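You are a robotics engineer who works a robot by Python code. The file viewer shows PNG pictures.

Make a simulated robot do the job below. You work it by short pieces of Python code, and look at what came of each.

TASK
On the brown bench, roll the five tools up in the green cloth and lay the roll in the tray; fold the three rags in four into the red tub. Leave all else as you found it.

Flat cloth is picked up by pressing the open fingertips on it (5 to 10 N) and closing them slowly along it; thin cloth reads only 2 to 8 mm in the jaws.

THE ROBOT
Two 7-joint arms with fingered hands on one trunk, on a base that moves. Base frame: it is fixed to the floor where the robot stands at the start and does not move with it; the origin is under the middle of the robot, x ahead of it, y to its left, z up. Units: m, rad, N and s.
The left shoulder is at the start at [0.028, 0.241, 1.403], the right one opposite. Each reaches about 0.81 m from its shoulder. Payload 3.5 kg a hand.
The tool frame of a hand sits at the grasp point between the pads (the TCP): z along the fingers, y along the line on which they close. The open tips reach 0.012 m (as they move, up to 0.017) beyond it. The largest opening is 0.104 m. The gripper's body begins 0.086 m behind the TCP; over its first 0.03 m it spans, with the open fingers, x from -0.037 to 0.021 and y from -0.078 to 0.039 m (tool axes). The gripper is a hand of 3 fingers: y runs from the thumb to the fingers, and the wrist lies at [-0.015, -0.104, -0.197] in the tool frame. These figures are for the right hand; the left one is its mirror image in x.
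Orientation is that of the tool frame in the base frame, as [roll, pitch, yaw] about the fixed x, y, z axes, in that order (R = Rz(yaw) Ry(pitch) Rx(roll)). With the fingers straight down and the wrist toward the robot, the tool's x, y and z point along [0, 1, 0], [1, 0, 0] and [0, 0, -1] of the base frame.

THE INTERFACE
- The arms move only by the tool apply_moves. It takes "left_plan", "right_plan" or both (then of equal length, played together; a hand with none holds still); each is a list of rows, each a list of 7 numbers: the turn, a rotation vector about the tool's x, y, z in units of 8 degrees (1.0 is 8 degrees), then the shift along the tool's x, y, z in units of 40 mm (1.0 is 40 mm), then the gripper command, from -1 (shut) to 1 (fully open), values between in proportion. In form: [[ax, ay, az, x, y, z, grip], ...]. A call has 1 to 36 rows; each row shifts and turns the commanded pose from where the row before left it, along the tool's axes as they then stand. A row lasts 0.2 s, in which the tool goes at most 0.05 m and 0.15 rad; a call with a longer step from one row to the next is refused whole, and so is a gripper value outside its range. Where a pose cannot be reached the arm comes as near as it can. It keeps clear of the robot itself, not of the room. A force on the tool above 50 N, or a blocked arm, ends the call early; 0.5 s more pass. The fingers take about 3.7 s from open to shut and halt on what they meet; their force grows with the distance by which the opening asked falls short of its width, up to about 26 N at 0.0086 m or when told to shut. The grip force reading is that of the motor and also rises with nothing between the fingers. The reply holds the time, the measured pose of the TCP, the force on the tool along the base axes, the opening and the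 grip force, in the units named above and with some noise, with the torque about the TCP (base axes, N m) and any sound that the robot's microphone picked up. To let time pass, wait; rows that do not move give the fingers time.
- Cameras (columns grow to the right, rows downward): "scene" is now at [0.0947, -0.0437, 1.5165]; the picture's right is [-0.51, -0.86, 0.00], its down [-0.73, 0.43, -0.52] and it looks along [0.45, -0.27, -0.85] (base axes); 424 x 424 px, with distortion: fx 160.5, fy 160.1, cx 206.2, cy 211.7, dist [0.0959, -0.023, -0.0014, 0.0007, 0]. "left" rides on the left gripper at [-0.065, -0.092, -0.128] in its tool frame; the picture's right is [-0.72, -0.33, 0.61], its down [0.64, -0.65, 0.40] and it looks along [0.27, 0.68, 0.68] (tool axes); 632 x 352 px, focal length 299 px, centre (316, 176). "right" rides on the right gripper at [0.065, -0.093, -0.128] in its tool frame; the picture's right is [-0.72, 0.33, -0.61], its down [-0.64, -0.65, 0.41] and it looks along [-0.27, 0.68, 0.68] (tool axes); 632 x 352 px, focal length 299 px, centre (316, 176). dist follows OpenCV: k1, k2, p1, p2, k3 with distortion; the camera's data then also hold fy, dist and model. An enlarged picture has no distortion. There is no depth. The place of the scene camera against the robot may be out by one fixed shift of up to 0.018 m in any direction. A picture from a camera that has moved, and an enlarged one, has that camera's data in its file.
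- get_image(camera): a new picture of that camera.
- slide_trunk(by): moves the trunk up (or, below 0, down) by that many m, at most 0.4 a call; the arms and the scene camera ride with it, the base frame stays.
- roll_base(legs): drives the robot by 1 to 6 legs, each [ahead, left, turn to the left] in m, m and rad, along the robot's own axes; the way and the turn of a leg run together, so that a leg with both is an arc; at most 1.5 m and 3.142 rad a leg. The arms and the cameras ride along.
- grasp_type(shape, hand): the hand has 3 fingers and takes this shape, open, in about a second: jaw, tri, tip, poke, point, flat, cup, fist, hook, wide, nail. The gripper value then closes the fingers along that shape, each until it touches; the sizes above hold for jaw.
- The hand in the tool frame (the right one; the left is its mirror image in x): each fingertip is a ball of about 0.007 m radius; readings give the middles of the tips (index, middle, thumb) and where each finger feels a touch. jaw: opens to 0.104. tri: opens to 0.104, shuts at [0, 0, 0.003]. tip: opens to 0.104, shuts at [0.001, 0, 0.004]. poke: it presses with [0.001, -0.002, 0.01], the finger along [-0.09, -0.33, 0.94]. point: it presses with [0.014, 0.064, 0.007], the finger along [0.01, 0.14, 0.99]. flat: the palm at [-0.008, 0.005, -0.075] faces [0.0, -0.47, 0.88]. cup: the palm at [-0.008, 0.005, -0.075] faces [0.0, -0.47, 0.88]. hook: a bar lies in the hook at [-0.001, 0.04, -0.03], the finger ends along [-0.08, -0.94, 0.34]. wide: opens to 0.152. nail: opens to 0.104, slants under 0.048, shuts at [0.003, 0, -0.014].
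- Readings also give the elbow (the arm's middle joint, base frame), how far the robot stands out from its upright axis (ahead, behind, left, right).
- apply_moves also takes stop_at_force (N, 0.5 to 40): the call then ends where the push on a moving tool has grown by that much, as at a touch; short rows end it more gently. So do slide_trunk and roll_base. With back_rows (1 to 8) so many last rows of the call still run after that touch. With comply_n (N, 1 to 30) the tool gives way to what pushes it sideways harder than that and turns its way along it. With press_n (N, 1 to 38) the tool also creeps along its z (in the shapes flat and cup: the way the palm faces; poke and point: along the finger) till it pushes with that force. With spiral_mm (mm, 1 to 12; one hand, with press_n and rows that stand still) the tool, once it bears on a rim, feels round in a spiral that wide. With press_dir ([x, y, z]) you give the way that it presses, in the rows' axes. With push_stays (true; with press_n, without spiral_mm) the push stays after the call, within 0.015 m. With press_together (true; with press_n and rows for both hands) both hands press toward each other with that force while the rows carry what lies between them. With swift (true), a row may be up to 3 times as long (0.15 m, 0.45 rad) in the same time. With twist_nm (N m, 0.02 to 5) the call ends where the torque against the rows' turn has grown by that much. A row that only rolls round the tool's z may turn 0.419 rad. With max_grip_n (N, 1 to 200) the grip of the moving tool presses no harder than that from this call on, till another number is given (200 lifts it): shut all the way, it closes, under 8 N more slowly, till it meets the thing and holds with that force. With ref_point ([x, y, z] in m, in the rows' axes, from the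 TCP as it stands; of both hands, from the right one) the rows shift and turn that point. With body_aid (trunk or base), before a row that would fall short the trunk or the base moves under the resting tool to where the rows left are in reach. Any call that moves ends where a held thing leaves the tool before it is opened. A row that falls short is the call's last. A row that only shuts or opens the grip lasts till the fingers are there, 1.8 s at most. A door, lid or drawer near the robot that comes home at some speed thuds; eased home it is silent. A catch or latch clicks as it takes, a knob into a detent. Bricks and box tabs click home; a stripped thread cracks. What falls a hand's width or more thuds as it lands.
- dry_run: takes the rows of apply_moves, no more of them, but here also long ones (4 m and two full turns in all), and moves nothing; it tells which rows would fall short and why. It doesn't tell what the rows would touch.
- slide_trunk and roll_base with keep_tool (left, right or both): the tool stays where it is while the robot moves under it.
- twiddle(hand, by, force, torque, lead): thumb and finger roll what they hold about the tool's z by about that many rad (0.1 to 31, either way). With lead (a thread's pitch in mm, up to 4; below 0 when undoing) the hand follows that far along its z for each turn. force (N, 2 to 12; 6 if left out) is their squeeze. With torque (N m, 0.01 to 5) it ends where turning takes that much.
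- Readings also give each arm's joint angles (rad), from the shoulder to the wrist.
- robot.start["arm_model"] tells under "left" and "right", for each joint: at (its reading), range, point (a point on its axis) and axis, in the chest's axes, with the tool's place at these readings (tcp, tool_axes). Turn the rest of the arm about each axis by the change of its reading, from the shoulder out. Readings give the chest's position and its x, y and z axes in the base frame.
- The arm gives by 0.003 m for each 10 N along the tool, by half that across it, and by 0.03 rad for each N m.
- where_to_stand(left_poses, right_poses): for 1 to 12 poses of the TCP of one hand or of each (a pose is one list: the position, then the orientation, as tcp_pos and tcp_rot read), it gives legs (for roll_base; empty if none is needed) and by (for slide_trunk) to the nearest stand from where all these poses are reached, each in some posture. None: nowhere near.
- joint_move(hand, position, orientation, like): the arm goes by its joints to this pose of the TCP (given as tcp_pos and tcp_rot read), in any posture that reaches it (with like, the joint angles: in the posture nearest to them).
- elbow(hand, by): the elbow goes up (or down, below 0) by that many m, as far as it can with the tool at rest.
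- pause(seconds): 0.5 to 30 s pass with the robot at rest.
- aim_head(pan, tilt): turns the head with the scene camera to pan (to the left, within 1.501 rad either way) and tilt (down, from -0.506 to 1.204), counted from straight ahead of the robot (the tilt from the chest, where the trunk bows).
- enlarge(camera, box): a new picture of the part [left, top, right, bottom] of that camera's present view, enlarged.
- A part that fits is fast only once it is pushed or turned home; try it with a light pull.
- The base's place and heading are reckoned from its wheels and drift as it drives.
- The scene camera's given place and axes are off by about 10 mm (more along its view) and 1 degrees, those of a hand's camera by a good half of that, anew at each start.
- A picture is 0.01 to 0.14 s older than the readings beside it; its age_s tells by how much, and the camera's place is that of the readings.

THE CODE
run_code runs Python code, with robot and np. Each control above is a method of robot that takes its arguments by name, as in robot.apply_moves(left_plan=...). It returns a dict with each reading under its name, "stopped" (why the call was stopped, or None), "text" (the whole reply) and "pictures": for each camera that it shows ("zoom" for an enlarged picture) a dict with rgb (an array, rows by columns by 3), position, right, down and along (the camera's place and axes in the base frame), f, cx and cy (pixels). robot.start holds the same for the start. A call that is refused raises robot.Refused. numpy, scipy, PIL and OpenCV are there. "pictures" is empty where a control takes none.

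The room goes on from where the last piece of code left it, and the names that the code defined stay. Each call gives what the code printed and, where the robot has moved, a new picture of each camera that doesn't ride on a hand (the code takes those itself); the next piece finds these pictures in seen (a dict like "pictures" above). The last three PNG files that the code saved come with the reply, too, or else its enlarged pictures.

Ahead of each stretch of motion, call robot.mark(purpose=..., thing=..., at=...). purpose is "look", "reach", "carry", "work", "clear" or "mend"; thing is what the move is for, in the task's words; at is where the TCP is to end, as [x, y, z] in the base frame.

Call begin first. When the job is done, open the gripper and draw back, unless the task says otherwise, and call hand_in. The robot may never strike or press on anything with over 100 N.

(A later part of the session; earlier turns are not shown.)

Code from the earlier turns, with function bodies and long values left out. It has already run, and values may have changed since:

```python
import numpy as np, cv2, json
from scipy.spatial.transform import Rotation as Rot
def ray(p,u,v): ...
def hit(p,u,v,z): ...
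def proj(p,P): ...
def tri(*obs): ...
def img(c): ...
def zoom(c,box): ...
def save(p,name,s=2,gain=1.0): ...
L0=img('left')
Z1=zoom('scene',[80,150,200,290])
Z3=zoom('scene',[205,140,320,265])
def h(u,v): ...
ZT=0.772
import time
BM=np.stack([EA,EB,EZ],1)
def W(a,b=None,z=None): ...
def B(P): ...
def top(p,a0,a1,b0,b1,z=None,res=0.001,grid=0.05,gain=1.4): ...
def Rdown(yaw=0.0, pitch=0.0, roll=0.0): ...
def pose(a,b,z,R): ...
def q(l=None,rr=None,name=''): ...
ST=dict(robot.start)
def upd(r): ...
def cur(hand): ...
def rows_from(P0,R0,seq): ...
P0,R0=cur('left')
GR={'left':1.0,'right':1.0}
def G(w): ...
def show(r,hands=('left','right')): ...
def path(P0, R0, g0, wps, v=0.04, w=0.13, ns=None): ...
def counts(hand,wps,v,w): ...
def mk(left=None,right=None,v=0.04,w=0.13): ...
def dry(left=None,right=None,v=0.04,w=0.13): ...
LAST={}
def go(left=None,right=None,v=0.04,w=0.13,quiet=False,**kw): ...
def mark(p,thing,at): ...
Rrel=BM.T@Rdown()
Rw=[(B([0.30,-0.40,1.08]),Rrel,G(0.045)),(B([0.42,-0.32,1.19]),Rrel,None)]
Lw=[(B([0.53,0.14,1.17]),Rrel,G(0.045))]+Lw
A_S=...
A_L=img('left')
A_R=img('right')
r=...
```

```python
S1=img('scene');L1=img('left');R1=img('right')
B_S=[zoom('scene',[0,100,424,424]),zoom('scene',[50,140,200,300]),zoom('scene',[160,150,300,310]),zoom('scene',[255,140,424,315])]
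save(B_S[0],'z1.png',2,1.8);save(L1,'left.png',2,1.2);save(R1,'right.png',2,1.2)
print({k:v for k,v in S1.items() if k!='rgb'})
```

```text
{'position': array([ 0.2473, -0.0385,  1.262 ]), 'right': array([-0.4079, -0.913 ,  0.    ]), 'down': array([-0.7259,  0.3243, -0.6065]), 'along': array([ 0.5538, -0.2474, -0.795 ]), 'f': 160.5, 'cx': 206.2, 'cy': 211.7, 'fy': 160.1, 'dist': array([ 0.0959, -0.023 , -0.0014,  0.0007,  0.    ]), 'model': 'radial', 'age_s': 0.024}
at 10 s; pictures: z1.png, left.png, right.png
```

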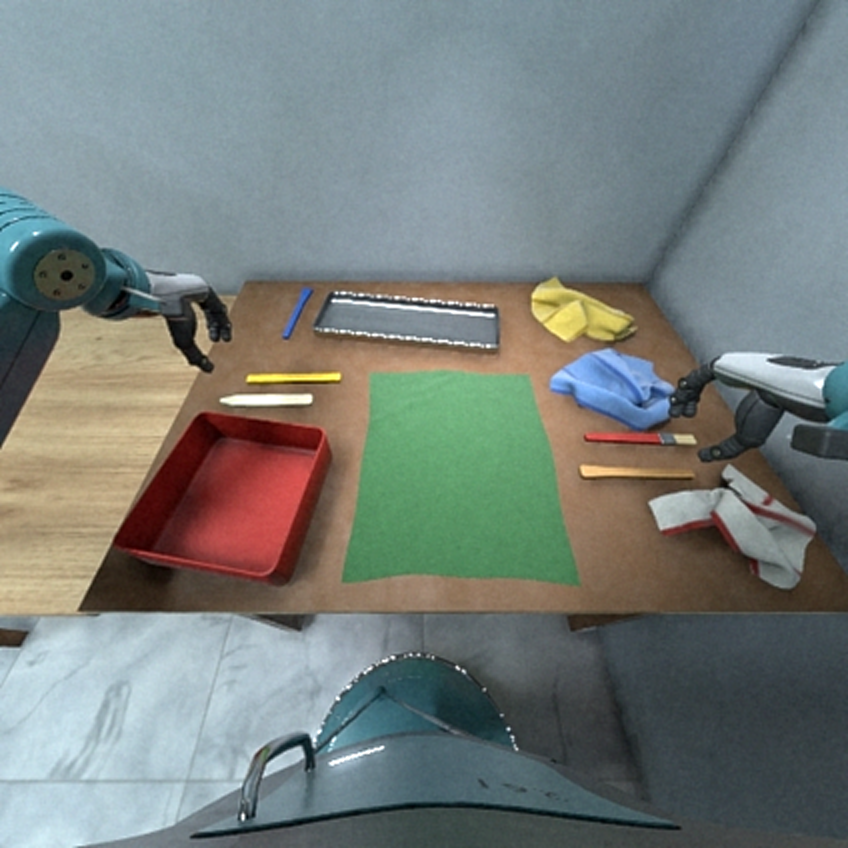

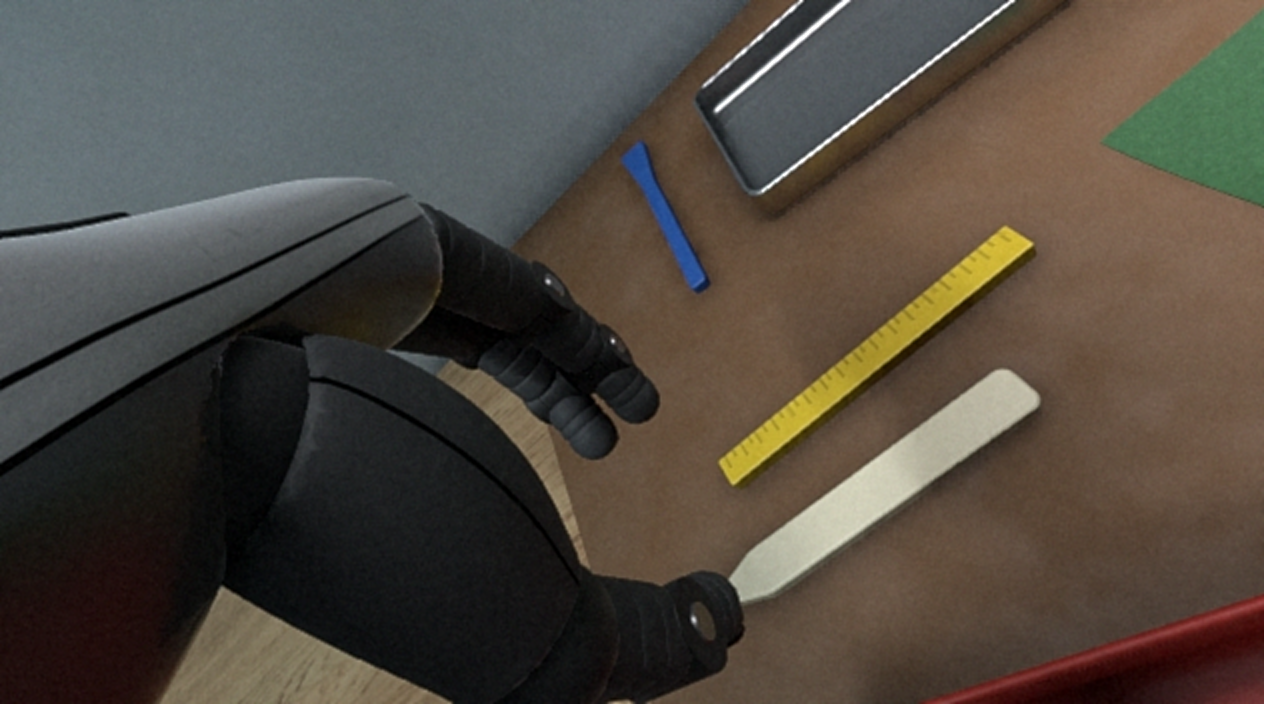

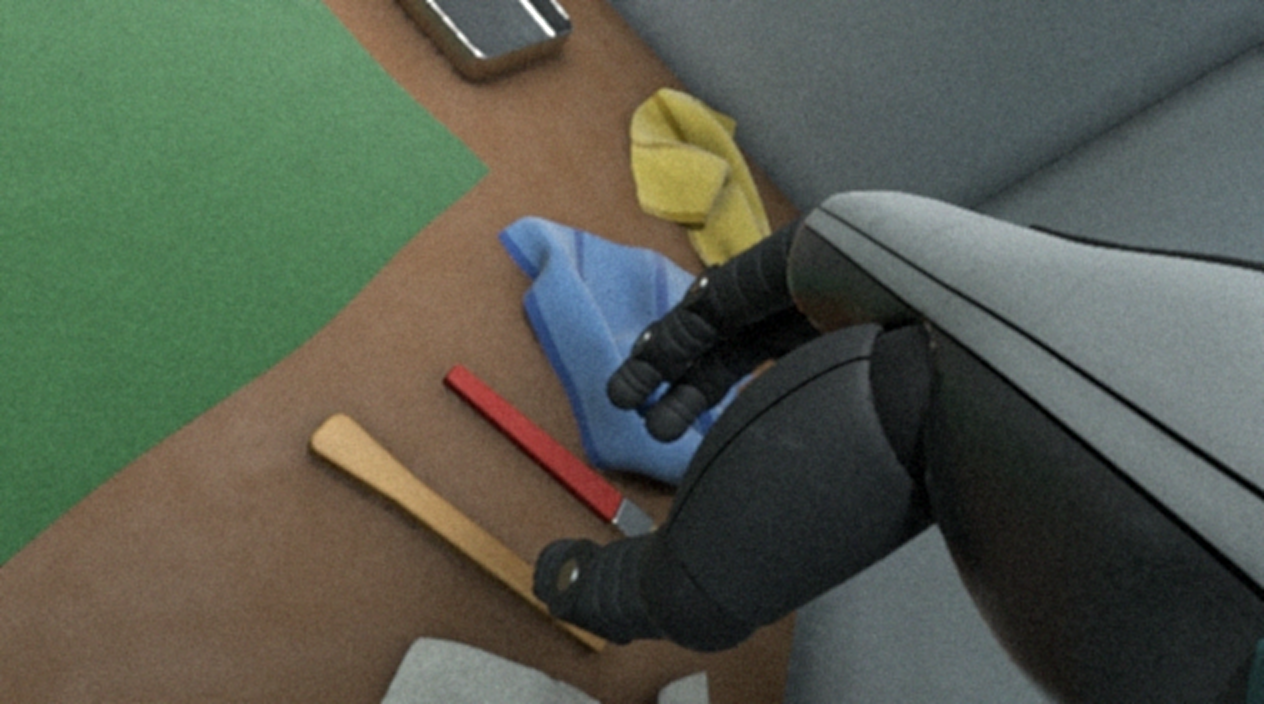

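```python
save(top(B_S,0.25,1.05,-0.55,0.55),'t.png',1)
save(top(L1,0.45,1.05,0.0,0.55,res=0.0007),'tl.png',1)
save(top(R1,0.3,0.9,-0.55,0.1,res=0.0007),'tr.png',1)
```

```text
at 10 s; pictures: t.png, tl.png, tr.png
```

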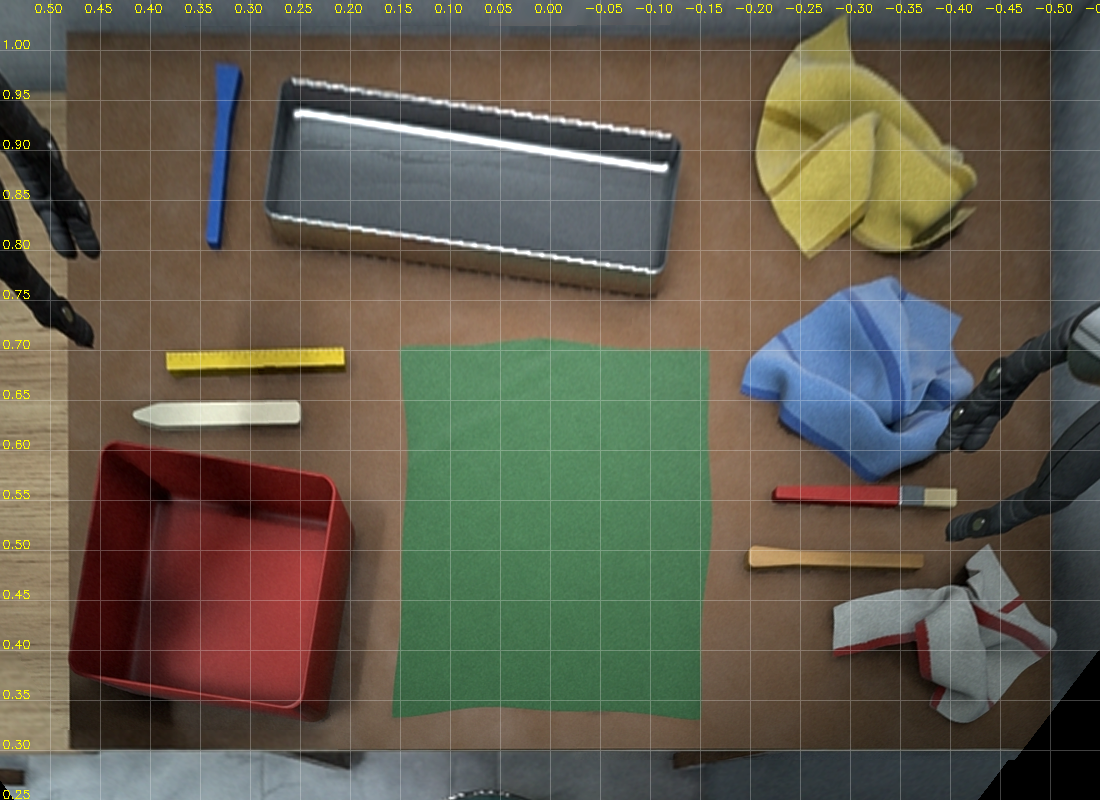

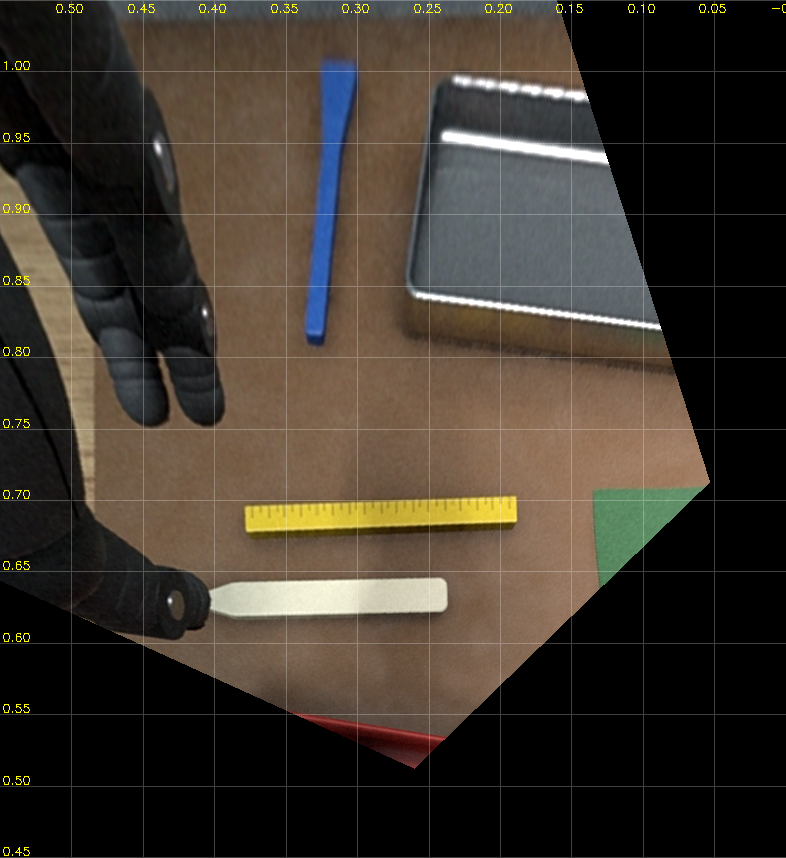

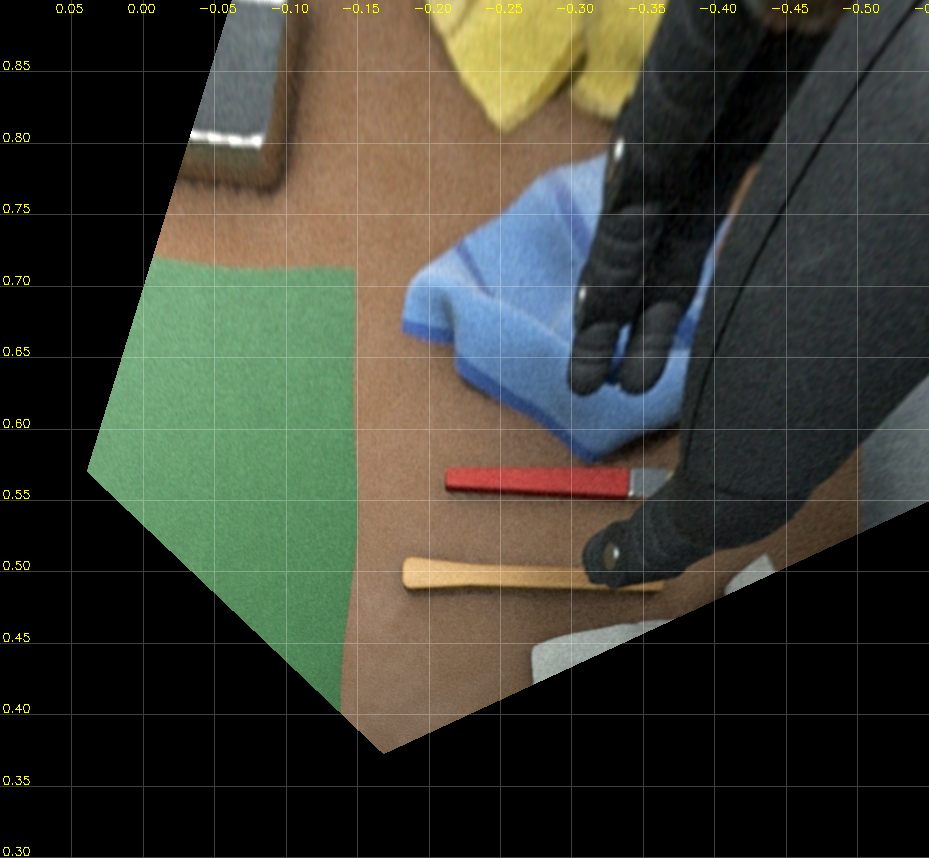

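```python
def tips(hand,st=None):
    st=st or ST
    R=Rot.from_euler('xyz',st[hand+'_tcp_rot']).as_matrix()
    return np.array(st[hand+'_tcp_pos'])+np.array(st[hand+'_fingertips'])@R.T
def overlay(p,pts,s=2,rad=0.007,gain=1.8):
    a=cv2.resize(np.clip(p['rgb']*float(gain),0,255).astype(np.uint8),None,fx=s,fy=s,interpolation=cv2.INTER_CUBIC)
    for P in pts:
        uv=proj(p,P)[0]; d=(P-p['position'])@p['along']
        if d<=0: continue
        c=((uv+.5)*s-.5)
        cv2.circle(a,(int(round(c[0])),int(round(c[1]))),max(2,int(round(rad*p['f']/d*s))),(255,0,255),1)
        print(np.round(c,1),end=' ')
    print()
    return a
ST1=dict(ST)
zl=zoom('left',[250,150,420,350]);zr=zoom('right',[240,150,410,350])
zsl=zoom('scene',[80,145,135,200]);zsr=zoom('scene',[320,185,380,245])
save(overlay(zl,tips('left'),gain=2.5),'z1.png',1);save(overlay(zr,tips('right'),gain=2.5),'z2.png',1)
save(np.hstack([overlay(zsl,tips('left'),s=2),overlay(zsr,tips('right'),s=2)]),'z3.png',1)
```

```text
[557.7 155.8] [486.7 209.6] [660.6 468.3] 
[604.9 155.5] [671.1 214.2] [508.9 465.5] 
[550.7 454.1] [466.2 449.9] [418.2 661.8] 
[185.9 355.5] [282.3 356.4] [388.5 634.8]
at 10 s; pictures: z1.png, z2.png, z3.png
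```

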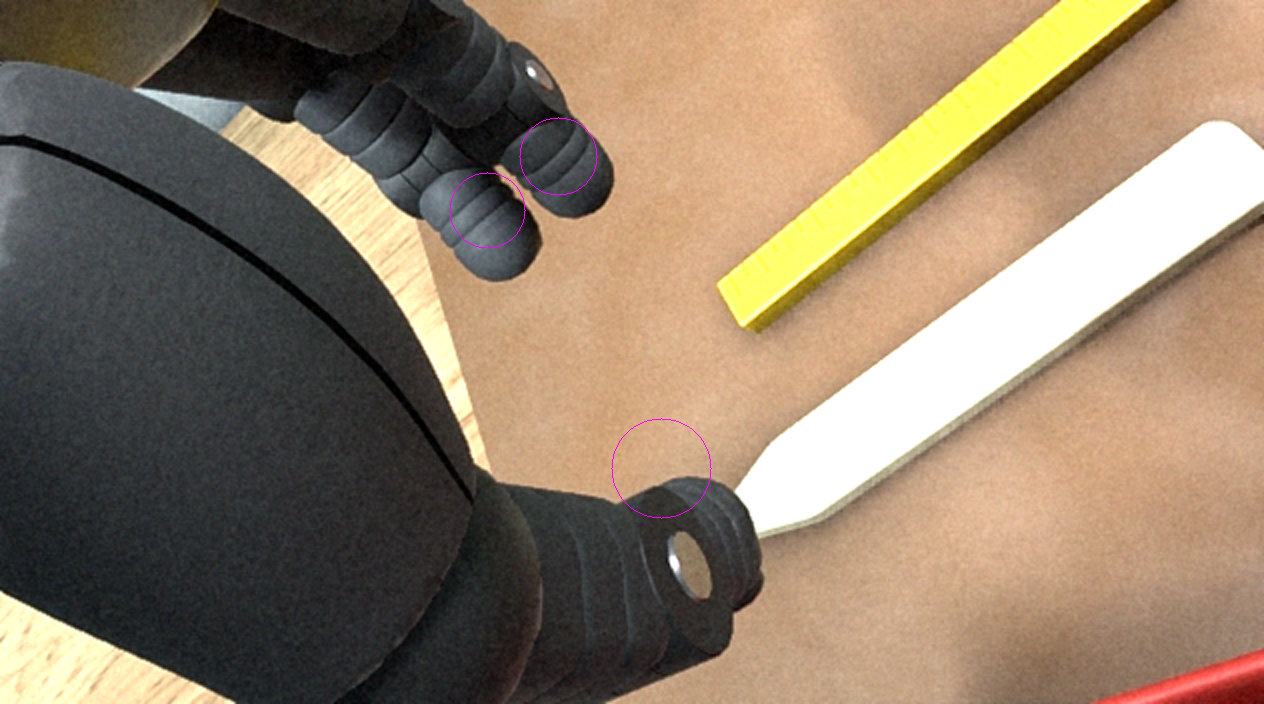

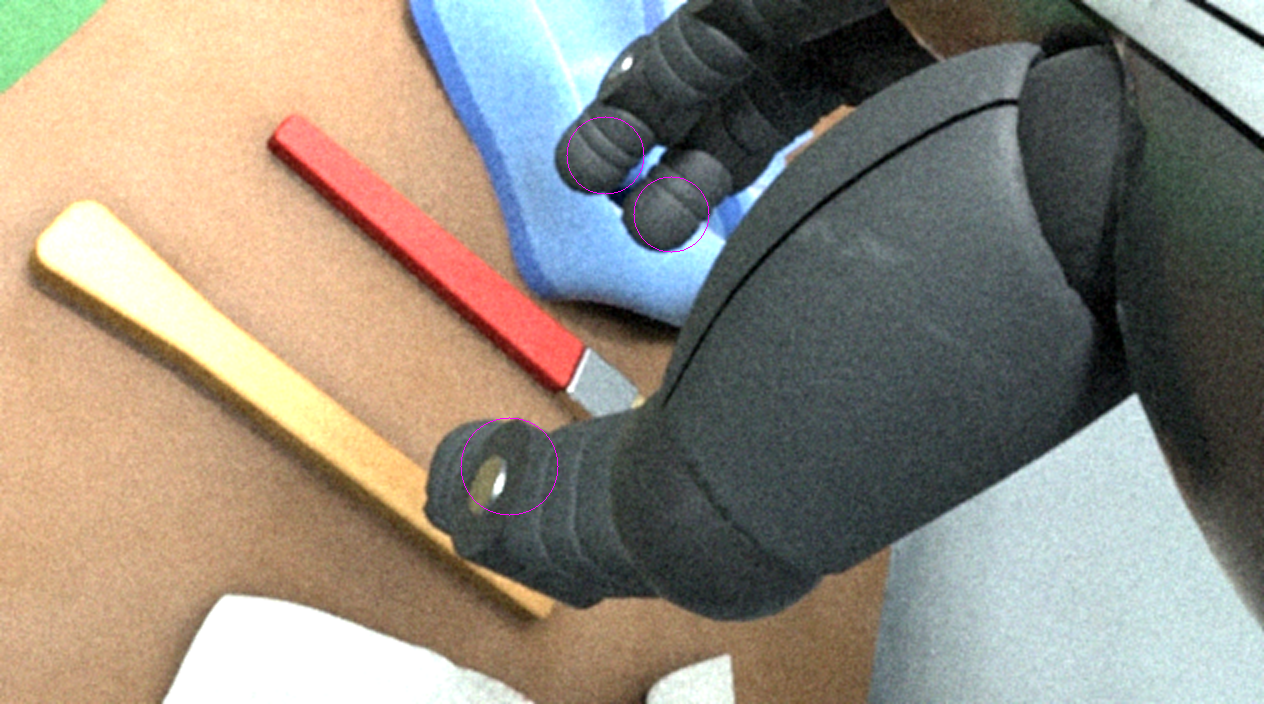

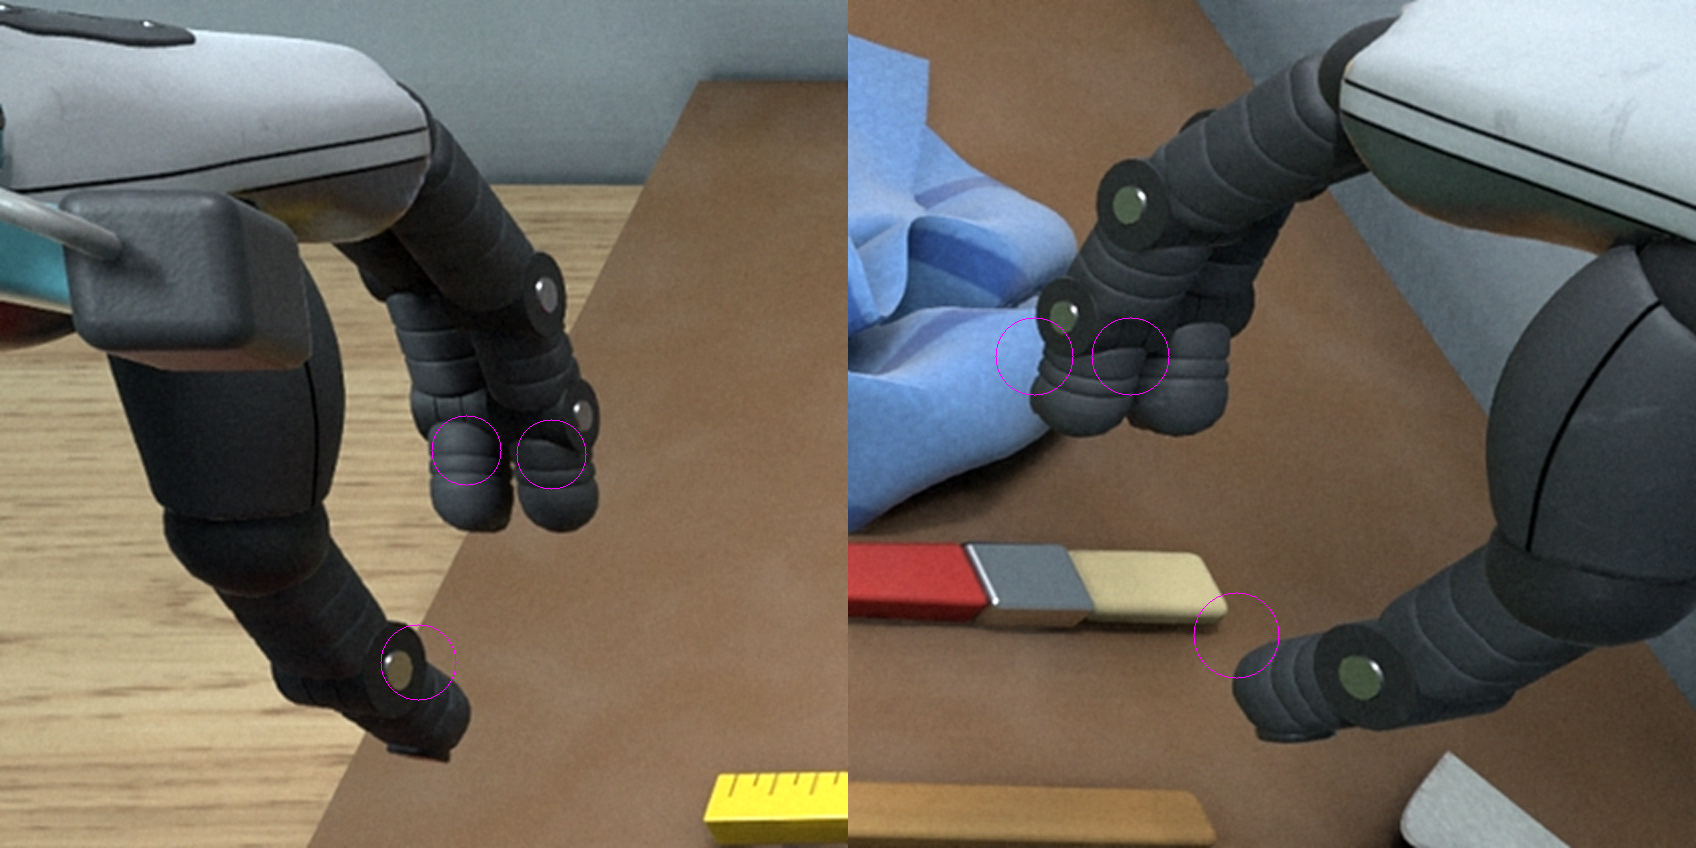

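```python
def gmask(a):
    a=cv2.GaussianBlur(a.astype(np.float32),(0,0),1.0)
    return (a[...,1]-0.5*(a[...,0]+a[...,2]))/(a.sum(2)+20)>0.06
def corner(p,a,b,rad=0.045,res=0.0004):
    t=top(p,a-rad,a+rad,b-rad,b+rad,res=res,grid=0,gain=1)
    if (t.sum(2)==0).mean()>0.3: return None
    m=gmask(t).astype(np.uint8)
    cs,_=cv2.findContours(m,cv2.RETR_EXTERNAL,cv2.CHAIN_APPROX_NONE)
    if not cs: return None
    c=max(cs,key=cv2.contourArea)[:,0,:].astype(float)
    if len(c)<100: return None
    P=np.stack([a+rad-c[:,1]*res,b+rad-c[:,0]*res],1)
    d=np.array([np.sign(a-0.52),np.sign(b)]); i=np.argmax(P@d); n=len(P)
    ls=[]
    for s in(1,-1):
        Q=P[[(i+s*k)%n for k in range(10,45)]]; mu=Q.mean(0); u=np.linalg.svd(Q-mu)[2][0]; ls.append((mu,u))
    t_=np.linalg.solve(np.stack([ls[0][1],-ls[1][1]],1),ls[1][0]-ls[0][0])
    X=ls[0][0]+t_[0]*ls[0][1]
    if np.linalg.norm(X-P[i])>0.006: return None
    return X
CN=dict(FL=(0.705,0.145),FR=(0.705,-0.15),NR=(0.335,-0.143),NL=(0.335,0.155))
OBS=[] # cam,stand,pic,uv,name
for nm,cam,st,p in [('L0','left',0,L0),('R0','right',0,R0),('AL','left',0,A_L),('AR','right',0,A_R),('AS','scene',0,A_S[2]),('L1','left',1,L1),('R1','right',1,R1),('BS','scene',1,B_S[2])]:
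    for k,(a,b) in CN.items():
        X=corner(p,a,b)
        if X is not None:
            print(nm,k,X); OBS.append((cam,st,p,proj(p,W(X[0],X[1],ZT))[0],k))
save(np.vstack([A_L['rgb'],A_R['rgb']]),'z1.png',2,1.2)
save(top(A_R,0.25,1.05,-0.55,0.55),'tr.png',1)
```

```text
L0 FL [0.711  0.1428]
Traceback (most recent call last):
  File "code14", line 26, in <module>
    X=corner(p,a,b)
  File "code14", line 6, in corner
    t=top(p,a-rad,a+rad,b-rad,b+rad,res=res,grid=0,gain=1)
  File "code5", line 19, in top
    uv=proj(q,P).astype(np.float32).reshape(*A.shape,2)
       ~~~~^^^^^
  File "code2", line 14, in proj
    P=np.atleast_2d(P)-np.array(p['position'])
                                ~^^^^^^^^^^^^
IndexError: only integers, slices (`:`), ellipsis (`...`), numpy.newaxis (`None`) and integer or boolean arrays are valid indices
at 10 s; pictures: none, as the robot has not moved
```

```python
OBS=[]
for nm,cam,st,p in [('L0','left',0,L0),('AL','left',0,A_L),('AR','right',0,A_R),('AS','scene',0,A_S[2]),('L1','left',1,L1),('R1','right',1,R1),('BS','scene',1,B_S[2])]:
    for k,(a,b) in CN.items():
        X=corner(p,a,b)
        if X is not None:
            print(nm,k,X); OBS.append((cam,st,p,proj(p,W(X[0],X[1],ZT))[0],k))
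save(np.vstack([A_L['rgb'],A_R['rgb']]),'z1.png',2,1.2)
save(top(A_R,0.25,1.05,-0.55,0.55),'tr.png',1)
```

```text
L0 FL [0.711  0.1428]
AR FL [0.7122 0.1548]
AR FR [ 0.7073 -0.1545]
AS FL [0.7044 0.153 ]
AS FR [ 0.6999 -0.1542]
AS NR [ 0.3312 -0.145 ]
AS NL [0.3357 0.1631]
L1 FL [0.7076 0.135 ]
R1 FR [ 0.711  -0.1479]
BS FL [0.7039 0.1506]
BS FR [ 0.6988 -0.1576]
BS NR [ 0.3304 -0.1504]
BS NL [0.3329 0.1583]
at 10 s; pictures: z1.png, tr.png
```

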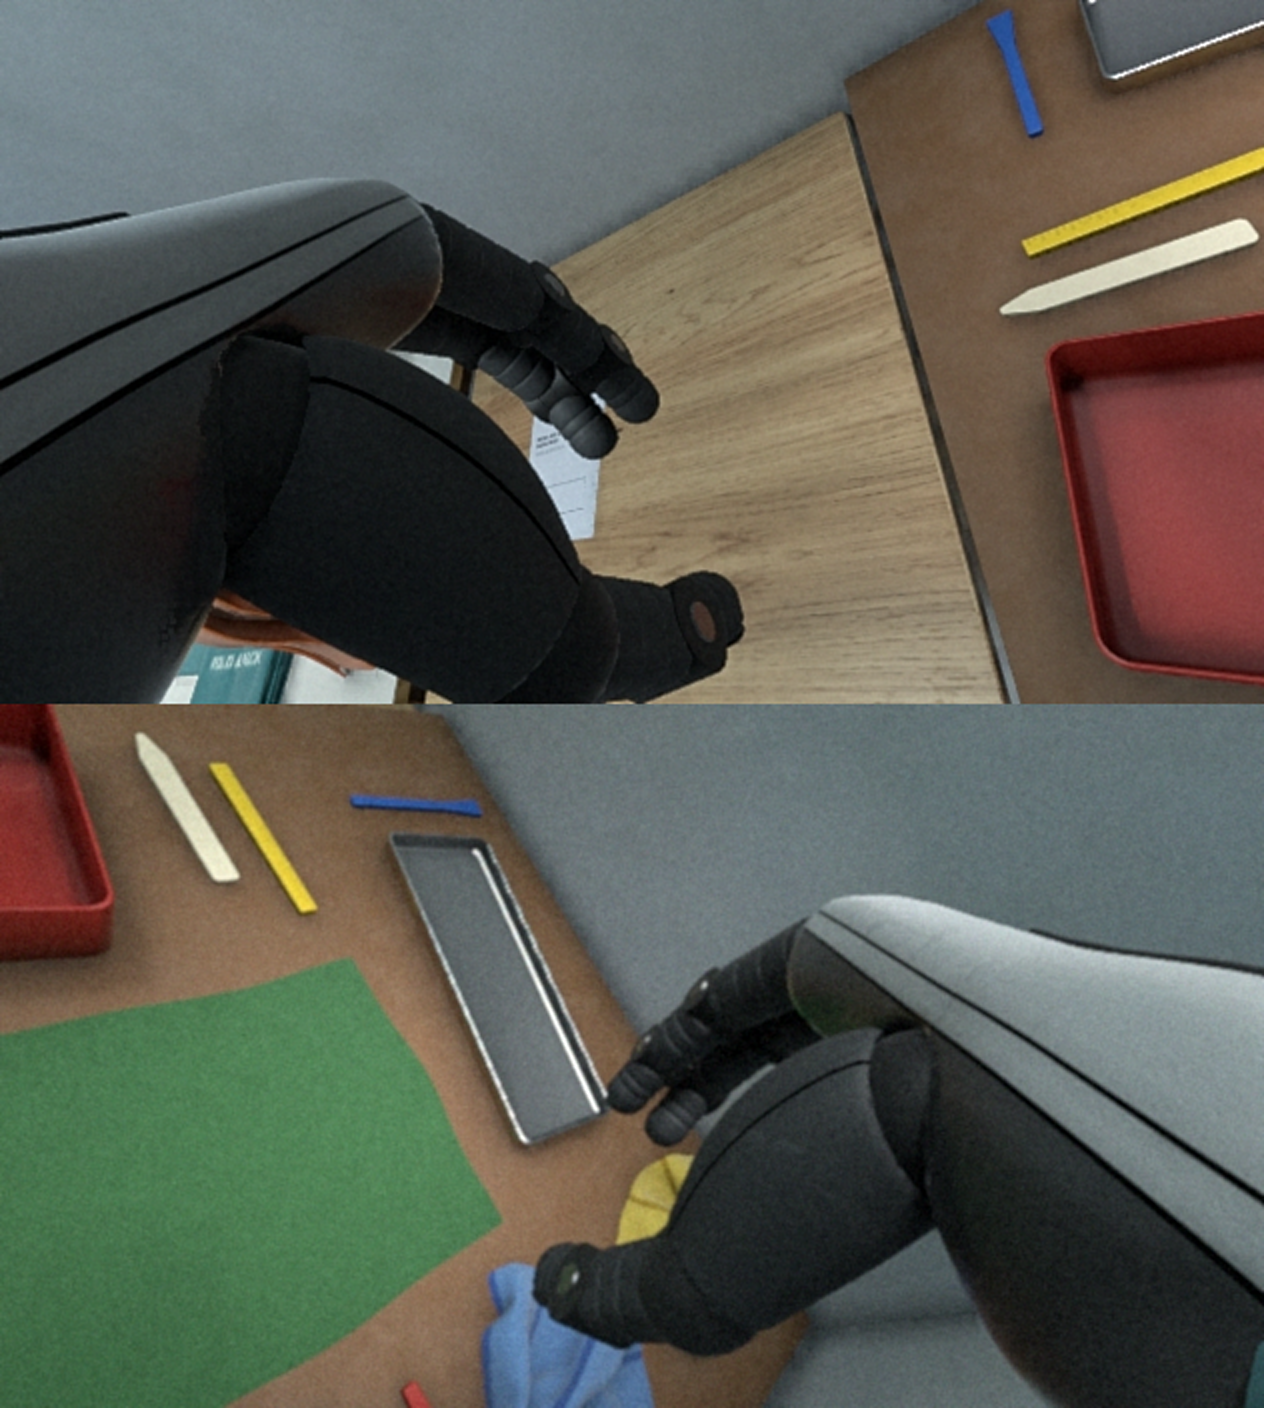

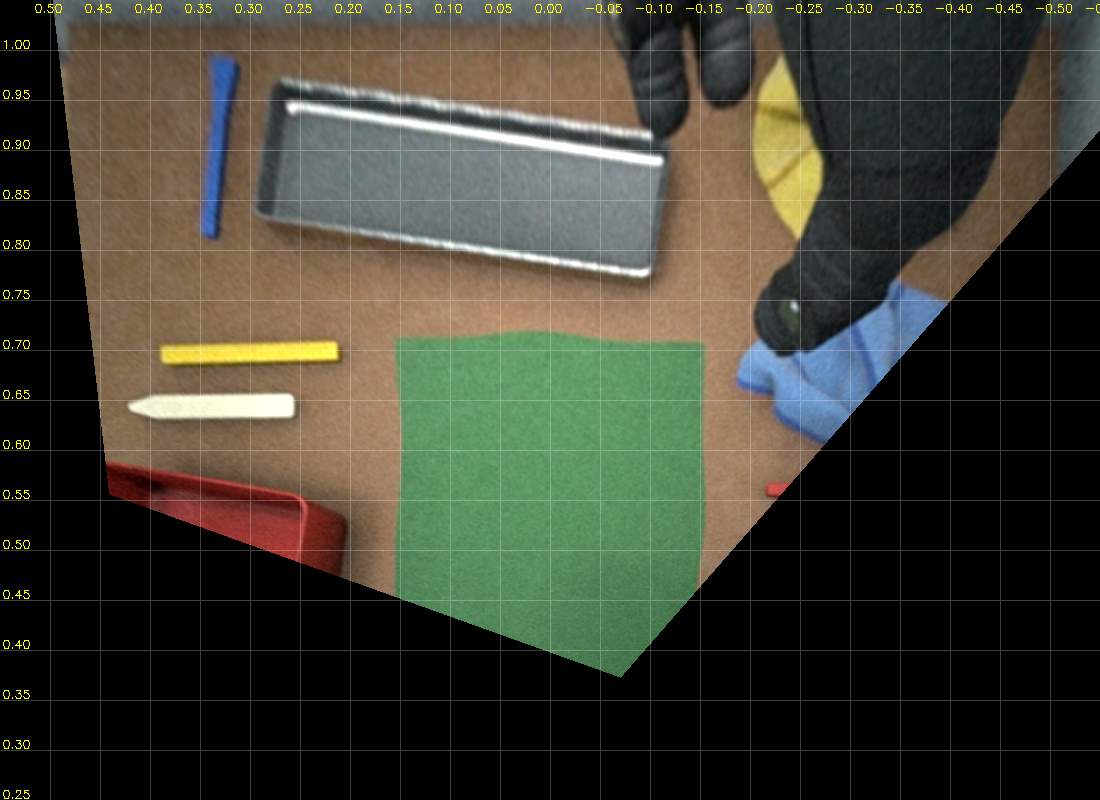

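```python
from scipy.optimize import least_squares
man={('scene',0,'AS'):(A_S[0],dict(rL=(0.6905,0.384),rR=(0.6945,0.208),ft=(0.637,0.418),bf=(0.983,0.322),sw=(0.494,-0.191),be=(0.556,-0.218),bc=(1.018,0.483))),
('scene',1,'BS'):(B_S[0],dict(rL=(0.690,0.383),rR=(0.695,0.206),ft=(0.635,0.416),bf=(0.986,0.321),sw=(0.494,-0.200),be=(0.556,-0.226),bc=(1.018,0.481))),
('left',0,'L0'):(L0,dict(rL=(0.693,0.380),rR=(0.699,0.200),ft=(0.638,0.414),bf=(0.996,0.317),bc=(1.028,0.478))),
('left',1,'L1'):(L1,dict(rL=(0.687,0.378),rR=(0.694,0.189),bf=(1.007,0.313))),
('right',0,'AR'):(A_R,dict(rL=(0.696,0.389),rR=(0.700,0.212),ft=(0.644,0.421),bf=(0.993,0.325),be=(0.560,-0.217))),
('right',1,'R1'):(R1,dict(sw=(0.499,-0.182),be=(0.5654,-0.212)))}
OB=list(OBS)
for (cam,st,_),(p,d) in man.items():
    for k,(a,b) in d.items(): OB.append((cam,st,p,proj(p,W(a,b,ZT))[0],k))
for k,uv in dict(rL=(1024,246),ft=(1001,311),bf=(998,14),bc=(847,82)).items(): OB.append(('left',0,A_L,np.array(h(*uv)),k))
TL,TR=tips('left',ST1),tips('right',ST1)
FIX=[('left',zl,h(571,176),TL[0],1),('left',zl,h(497,238),TL[1],1),('left',zl,h(706,535),TL[2],2),
('right',zr,h(598,154),TR[0],1),('right',zr,h(665,211),TR[1],1),('right',zr,h(483,477),TR[2],2),
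('scene',zsl,h(559,492),TL[0],1),('scene',zsl,h(470,491),TL[1],1),('scene',zsl,h(430,712),TL[2],1.5),
('scene',zsr,h(232,391),TR[0],1),('scene',zsr,h(332,391),TR[1],1),('scene',zsr,h(433,691),TR[2],1.5)]
names=sorted({o[4] for o in OB}); HP=dict(rL=(.009,.002),rR=(.009,.002),ft=(.004,.002),bf=(.005,.003),sw=(.012,.003),be=(.009,.002),bc=(0,.0005))
def corr(p,c):
    M=np.stack([p['right'],p['down'],p['along']],1)
    q=dict(p); q['position']=p['position']+M@c[:3]; M2=M@Rot.from_rotvec(c[3:6]).as_matrix()
    q['right'],q['down'],q['along']=M2.T
    return q
CI=dict(scene=0,left=6,right=12)
ZPRI=None
def resid(x):
    out=[];z=x[18];od=x[19:22];pts=x[22:].reshape(-1,3)
    for cam,st,p,uv,k in OB:
        q=corr(p,x[CI[cam]:CI[cam]+6]);X=pts[names.index(k)].copy();X[2]+=z
        if st==0: X=Rot.from_euler('z',od[2]).apply(X)+[od[0],od[1],0]
        o,d=ray(q,*uv);e=np.cross(X-o,d); out+=list(e/(0.0007 if k in CN else 0.0013))
    for cam,p,uv,X,s in FIX:
        q=corr(p,x[CI[cam]:CI[cam]+6]);o,d=ray(q,*uv);out+=list(np.cross(X-o,d)/(0.001*s))
    for i,k in enumerate(names):
        m,s=HP.get(k,(0.001,0.0005)); out.append((pts[i,2]-m)/s)
    out+=list(x[:6]/[.01,.01,.015,.015,.015,.015]);out+=list(x[6:18]/np.tile([.006,.006,.008,.01,.01,.01],2));out+=list(od/[.005,.005,.008])
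    if ZPRI: out.append((z-ZPRI)/0.0005)
    return np.array(out)
x0=np.zeros(22+3*len(names));x0[18]=ZT
for i,k in enumerate(names):
    o=[o for o in OB if o[4]==k][0];x0[22+3*i:24+3*i]=hit(o[2],*o[3],ZT)[:2]
sol=least_squares(resid,x0,x_scale=0.01);X=sol.x
print(np.sqrt(np.mean(sol.fun**2)));print(X[:18].reshape(3,6),X[18:22]); print('sd z',np.sqrt(np.linalg.inv(sol.jac.T@sol.jac)[18,18]))
for i,k in enumerate(names): print(k,B(X[22+3*i:25+3*i]))
```

```text
0.40207265492135524
[[-0.0128 -0.0086  0.0049 -0.0002  0.0129  0.0044]
 [-0.002  -0.0019  0.0172  0.0023 -0.0014  0.0132]
 [ 0.002  -0.0003  0.0011 -0.002  -0.004   0.0037]] [ 0.7826  0.0009 -0.0014 -0.0024]
sd z 0.00145737501731084
FL [0.7043 0.1523 0.0009]
FR [ 0.6989 -0.1503  0.0009]
NL [0.3418 0.1646 0.001 ]
NR [ 0.336  -0.1384  0.001 ]
bc [1.011  0.4709 0.0001]
be [ 0.5528 -0.2105  0.0089]
bf [0.9703 0.3126 0.0078]
ft [0.6352 0.4091 0.0053]
rL [0.6848 0.3745 0.009 ]
rR [0.6884 0.2043 0.0087]
sw [ 0.4907 -0.1828  0.0119]
at 10 s; pictures: none, as the robot has not moved
```

```python
CAL={c:X[i:i+6].copy() for c,i in CI.items()}; ZT=float(X[18])
def rawimg(c): return robot.get_image(camera=c)['pictures'][c]
def rawzoom(c,box): return robot.enlarge(camera=c,box=[int(b) for b in box])['pictures']['zoom']
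def img(c): return corr(rawimg(c),CAL[c])
def zoom(c,box): return corr(rawzoom(c,box),CAL[c])
def scene_zooms(a0,a1,b0,b1,z=None,tile=110):
    z=ZT if z is None else z
    s=rawimg('scene'); s=corr(s,CAL['scene'])
    P=[W(a,b,zz) for a in np.linspace(a0,a1,5) for b in np.linspace(b0,b1,5) for zz in (z,)]
    uv=np.clip(proj(s,np.array(P)),0,423); lo=uv.min(0)-3;hi=uv.max(0)+3
    nx=int(np.ceil((hi[0]-lo[0])/tile));ny=int(np.ceil((hi[1]-lo[1])/tile))
    out=[s]
    for i in range(nx):
        for j in range(ny):
            x0=lo[0]+(hi[0]-lo[0])*i/nx-4;x1=lo[0]+(hi[0]-lo[0])*(i+1)/nx+4
            y0=lo[1]+(hi[1]-lo[1])*j/ny-4;y1=lo[1]+(hi[1]-lo[1])*(j+1)/ny+4
            out.append(zoom('scene',np.clip([x0,y0,x1,y1],0,424)))
    return out
def look(a0,a1,b0,b1,z=None,res=None,name='t.png',gain=1.6,grid=0.05):
    ps=scene_zooms(a0,a1,b0,b1,z)
    res=res or max(a1-a0,b1-b0)/1000
    t=top(ps,a0,a1,b0,b1,z=z,res=res,gain=gain,grid=grid); save(t,name,1); print(name,'res',res,'a1',a1,'b1',b1); return ps
q0=corr(B_S[0],CAL['scene'])
print('wall',B(hit(q0,*h(606,640),0)),B(hit(q0,*h(645,790),0)))
print('room corner',tri((q0,*h(740,130)),(corr(Z3,CAL['scene']),*h(465,35))))
for nm,(p,uv) in dict(a=(q0,h(740,125)),b=(q0,h(660,262)),c=(corr(Z3,CAL['scene']),h(465,30))).items():
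    o,d=ray(p,*uv); print(B(o),B(d)/B(d)[0])
look(0.55,1.02,0.1,0.5,z=ZT+0.006,res=0.0005,name='tl.png')
look(0.4,0.65,-0.45,-0.1,z=ZT+0.01,res=0.0004,name='tr.png')
save(top(corr(L1,CAL['left']),0.55,1.02,0.1,0.5,z=ZT+0.006,res=0.0005),'t.png',1)
```

```text
wall [ 0.3248 -0.5235  0.    ] [ 0.0114 -0.5117  0.    ]
room corner (array([ 0.4538, -0.4652,  1.1643]), [np.float64(0.03543092752921885), np.float64(0.03543092752921876)])
[0.2512 0.079  1.2633] [ 1.     -0.7689 -0.2303]
[0.2512 0.079  1.2633] [ 1.     -0.7775 -0.5654]
[0.1156 0.0105 1.5168] [ 1.     -0.5872 -0.7685]
tl.png res 0.0005 a1 1.02 b1 0.5
tr.png res 0.0004 a1 0.65 b1 -0.1
at 10 s; pictures: tl.png, tr.png, t.png
```

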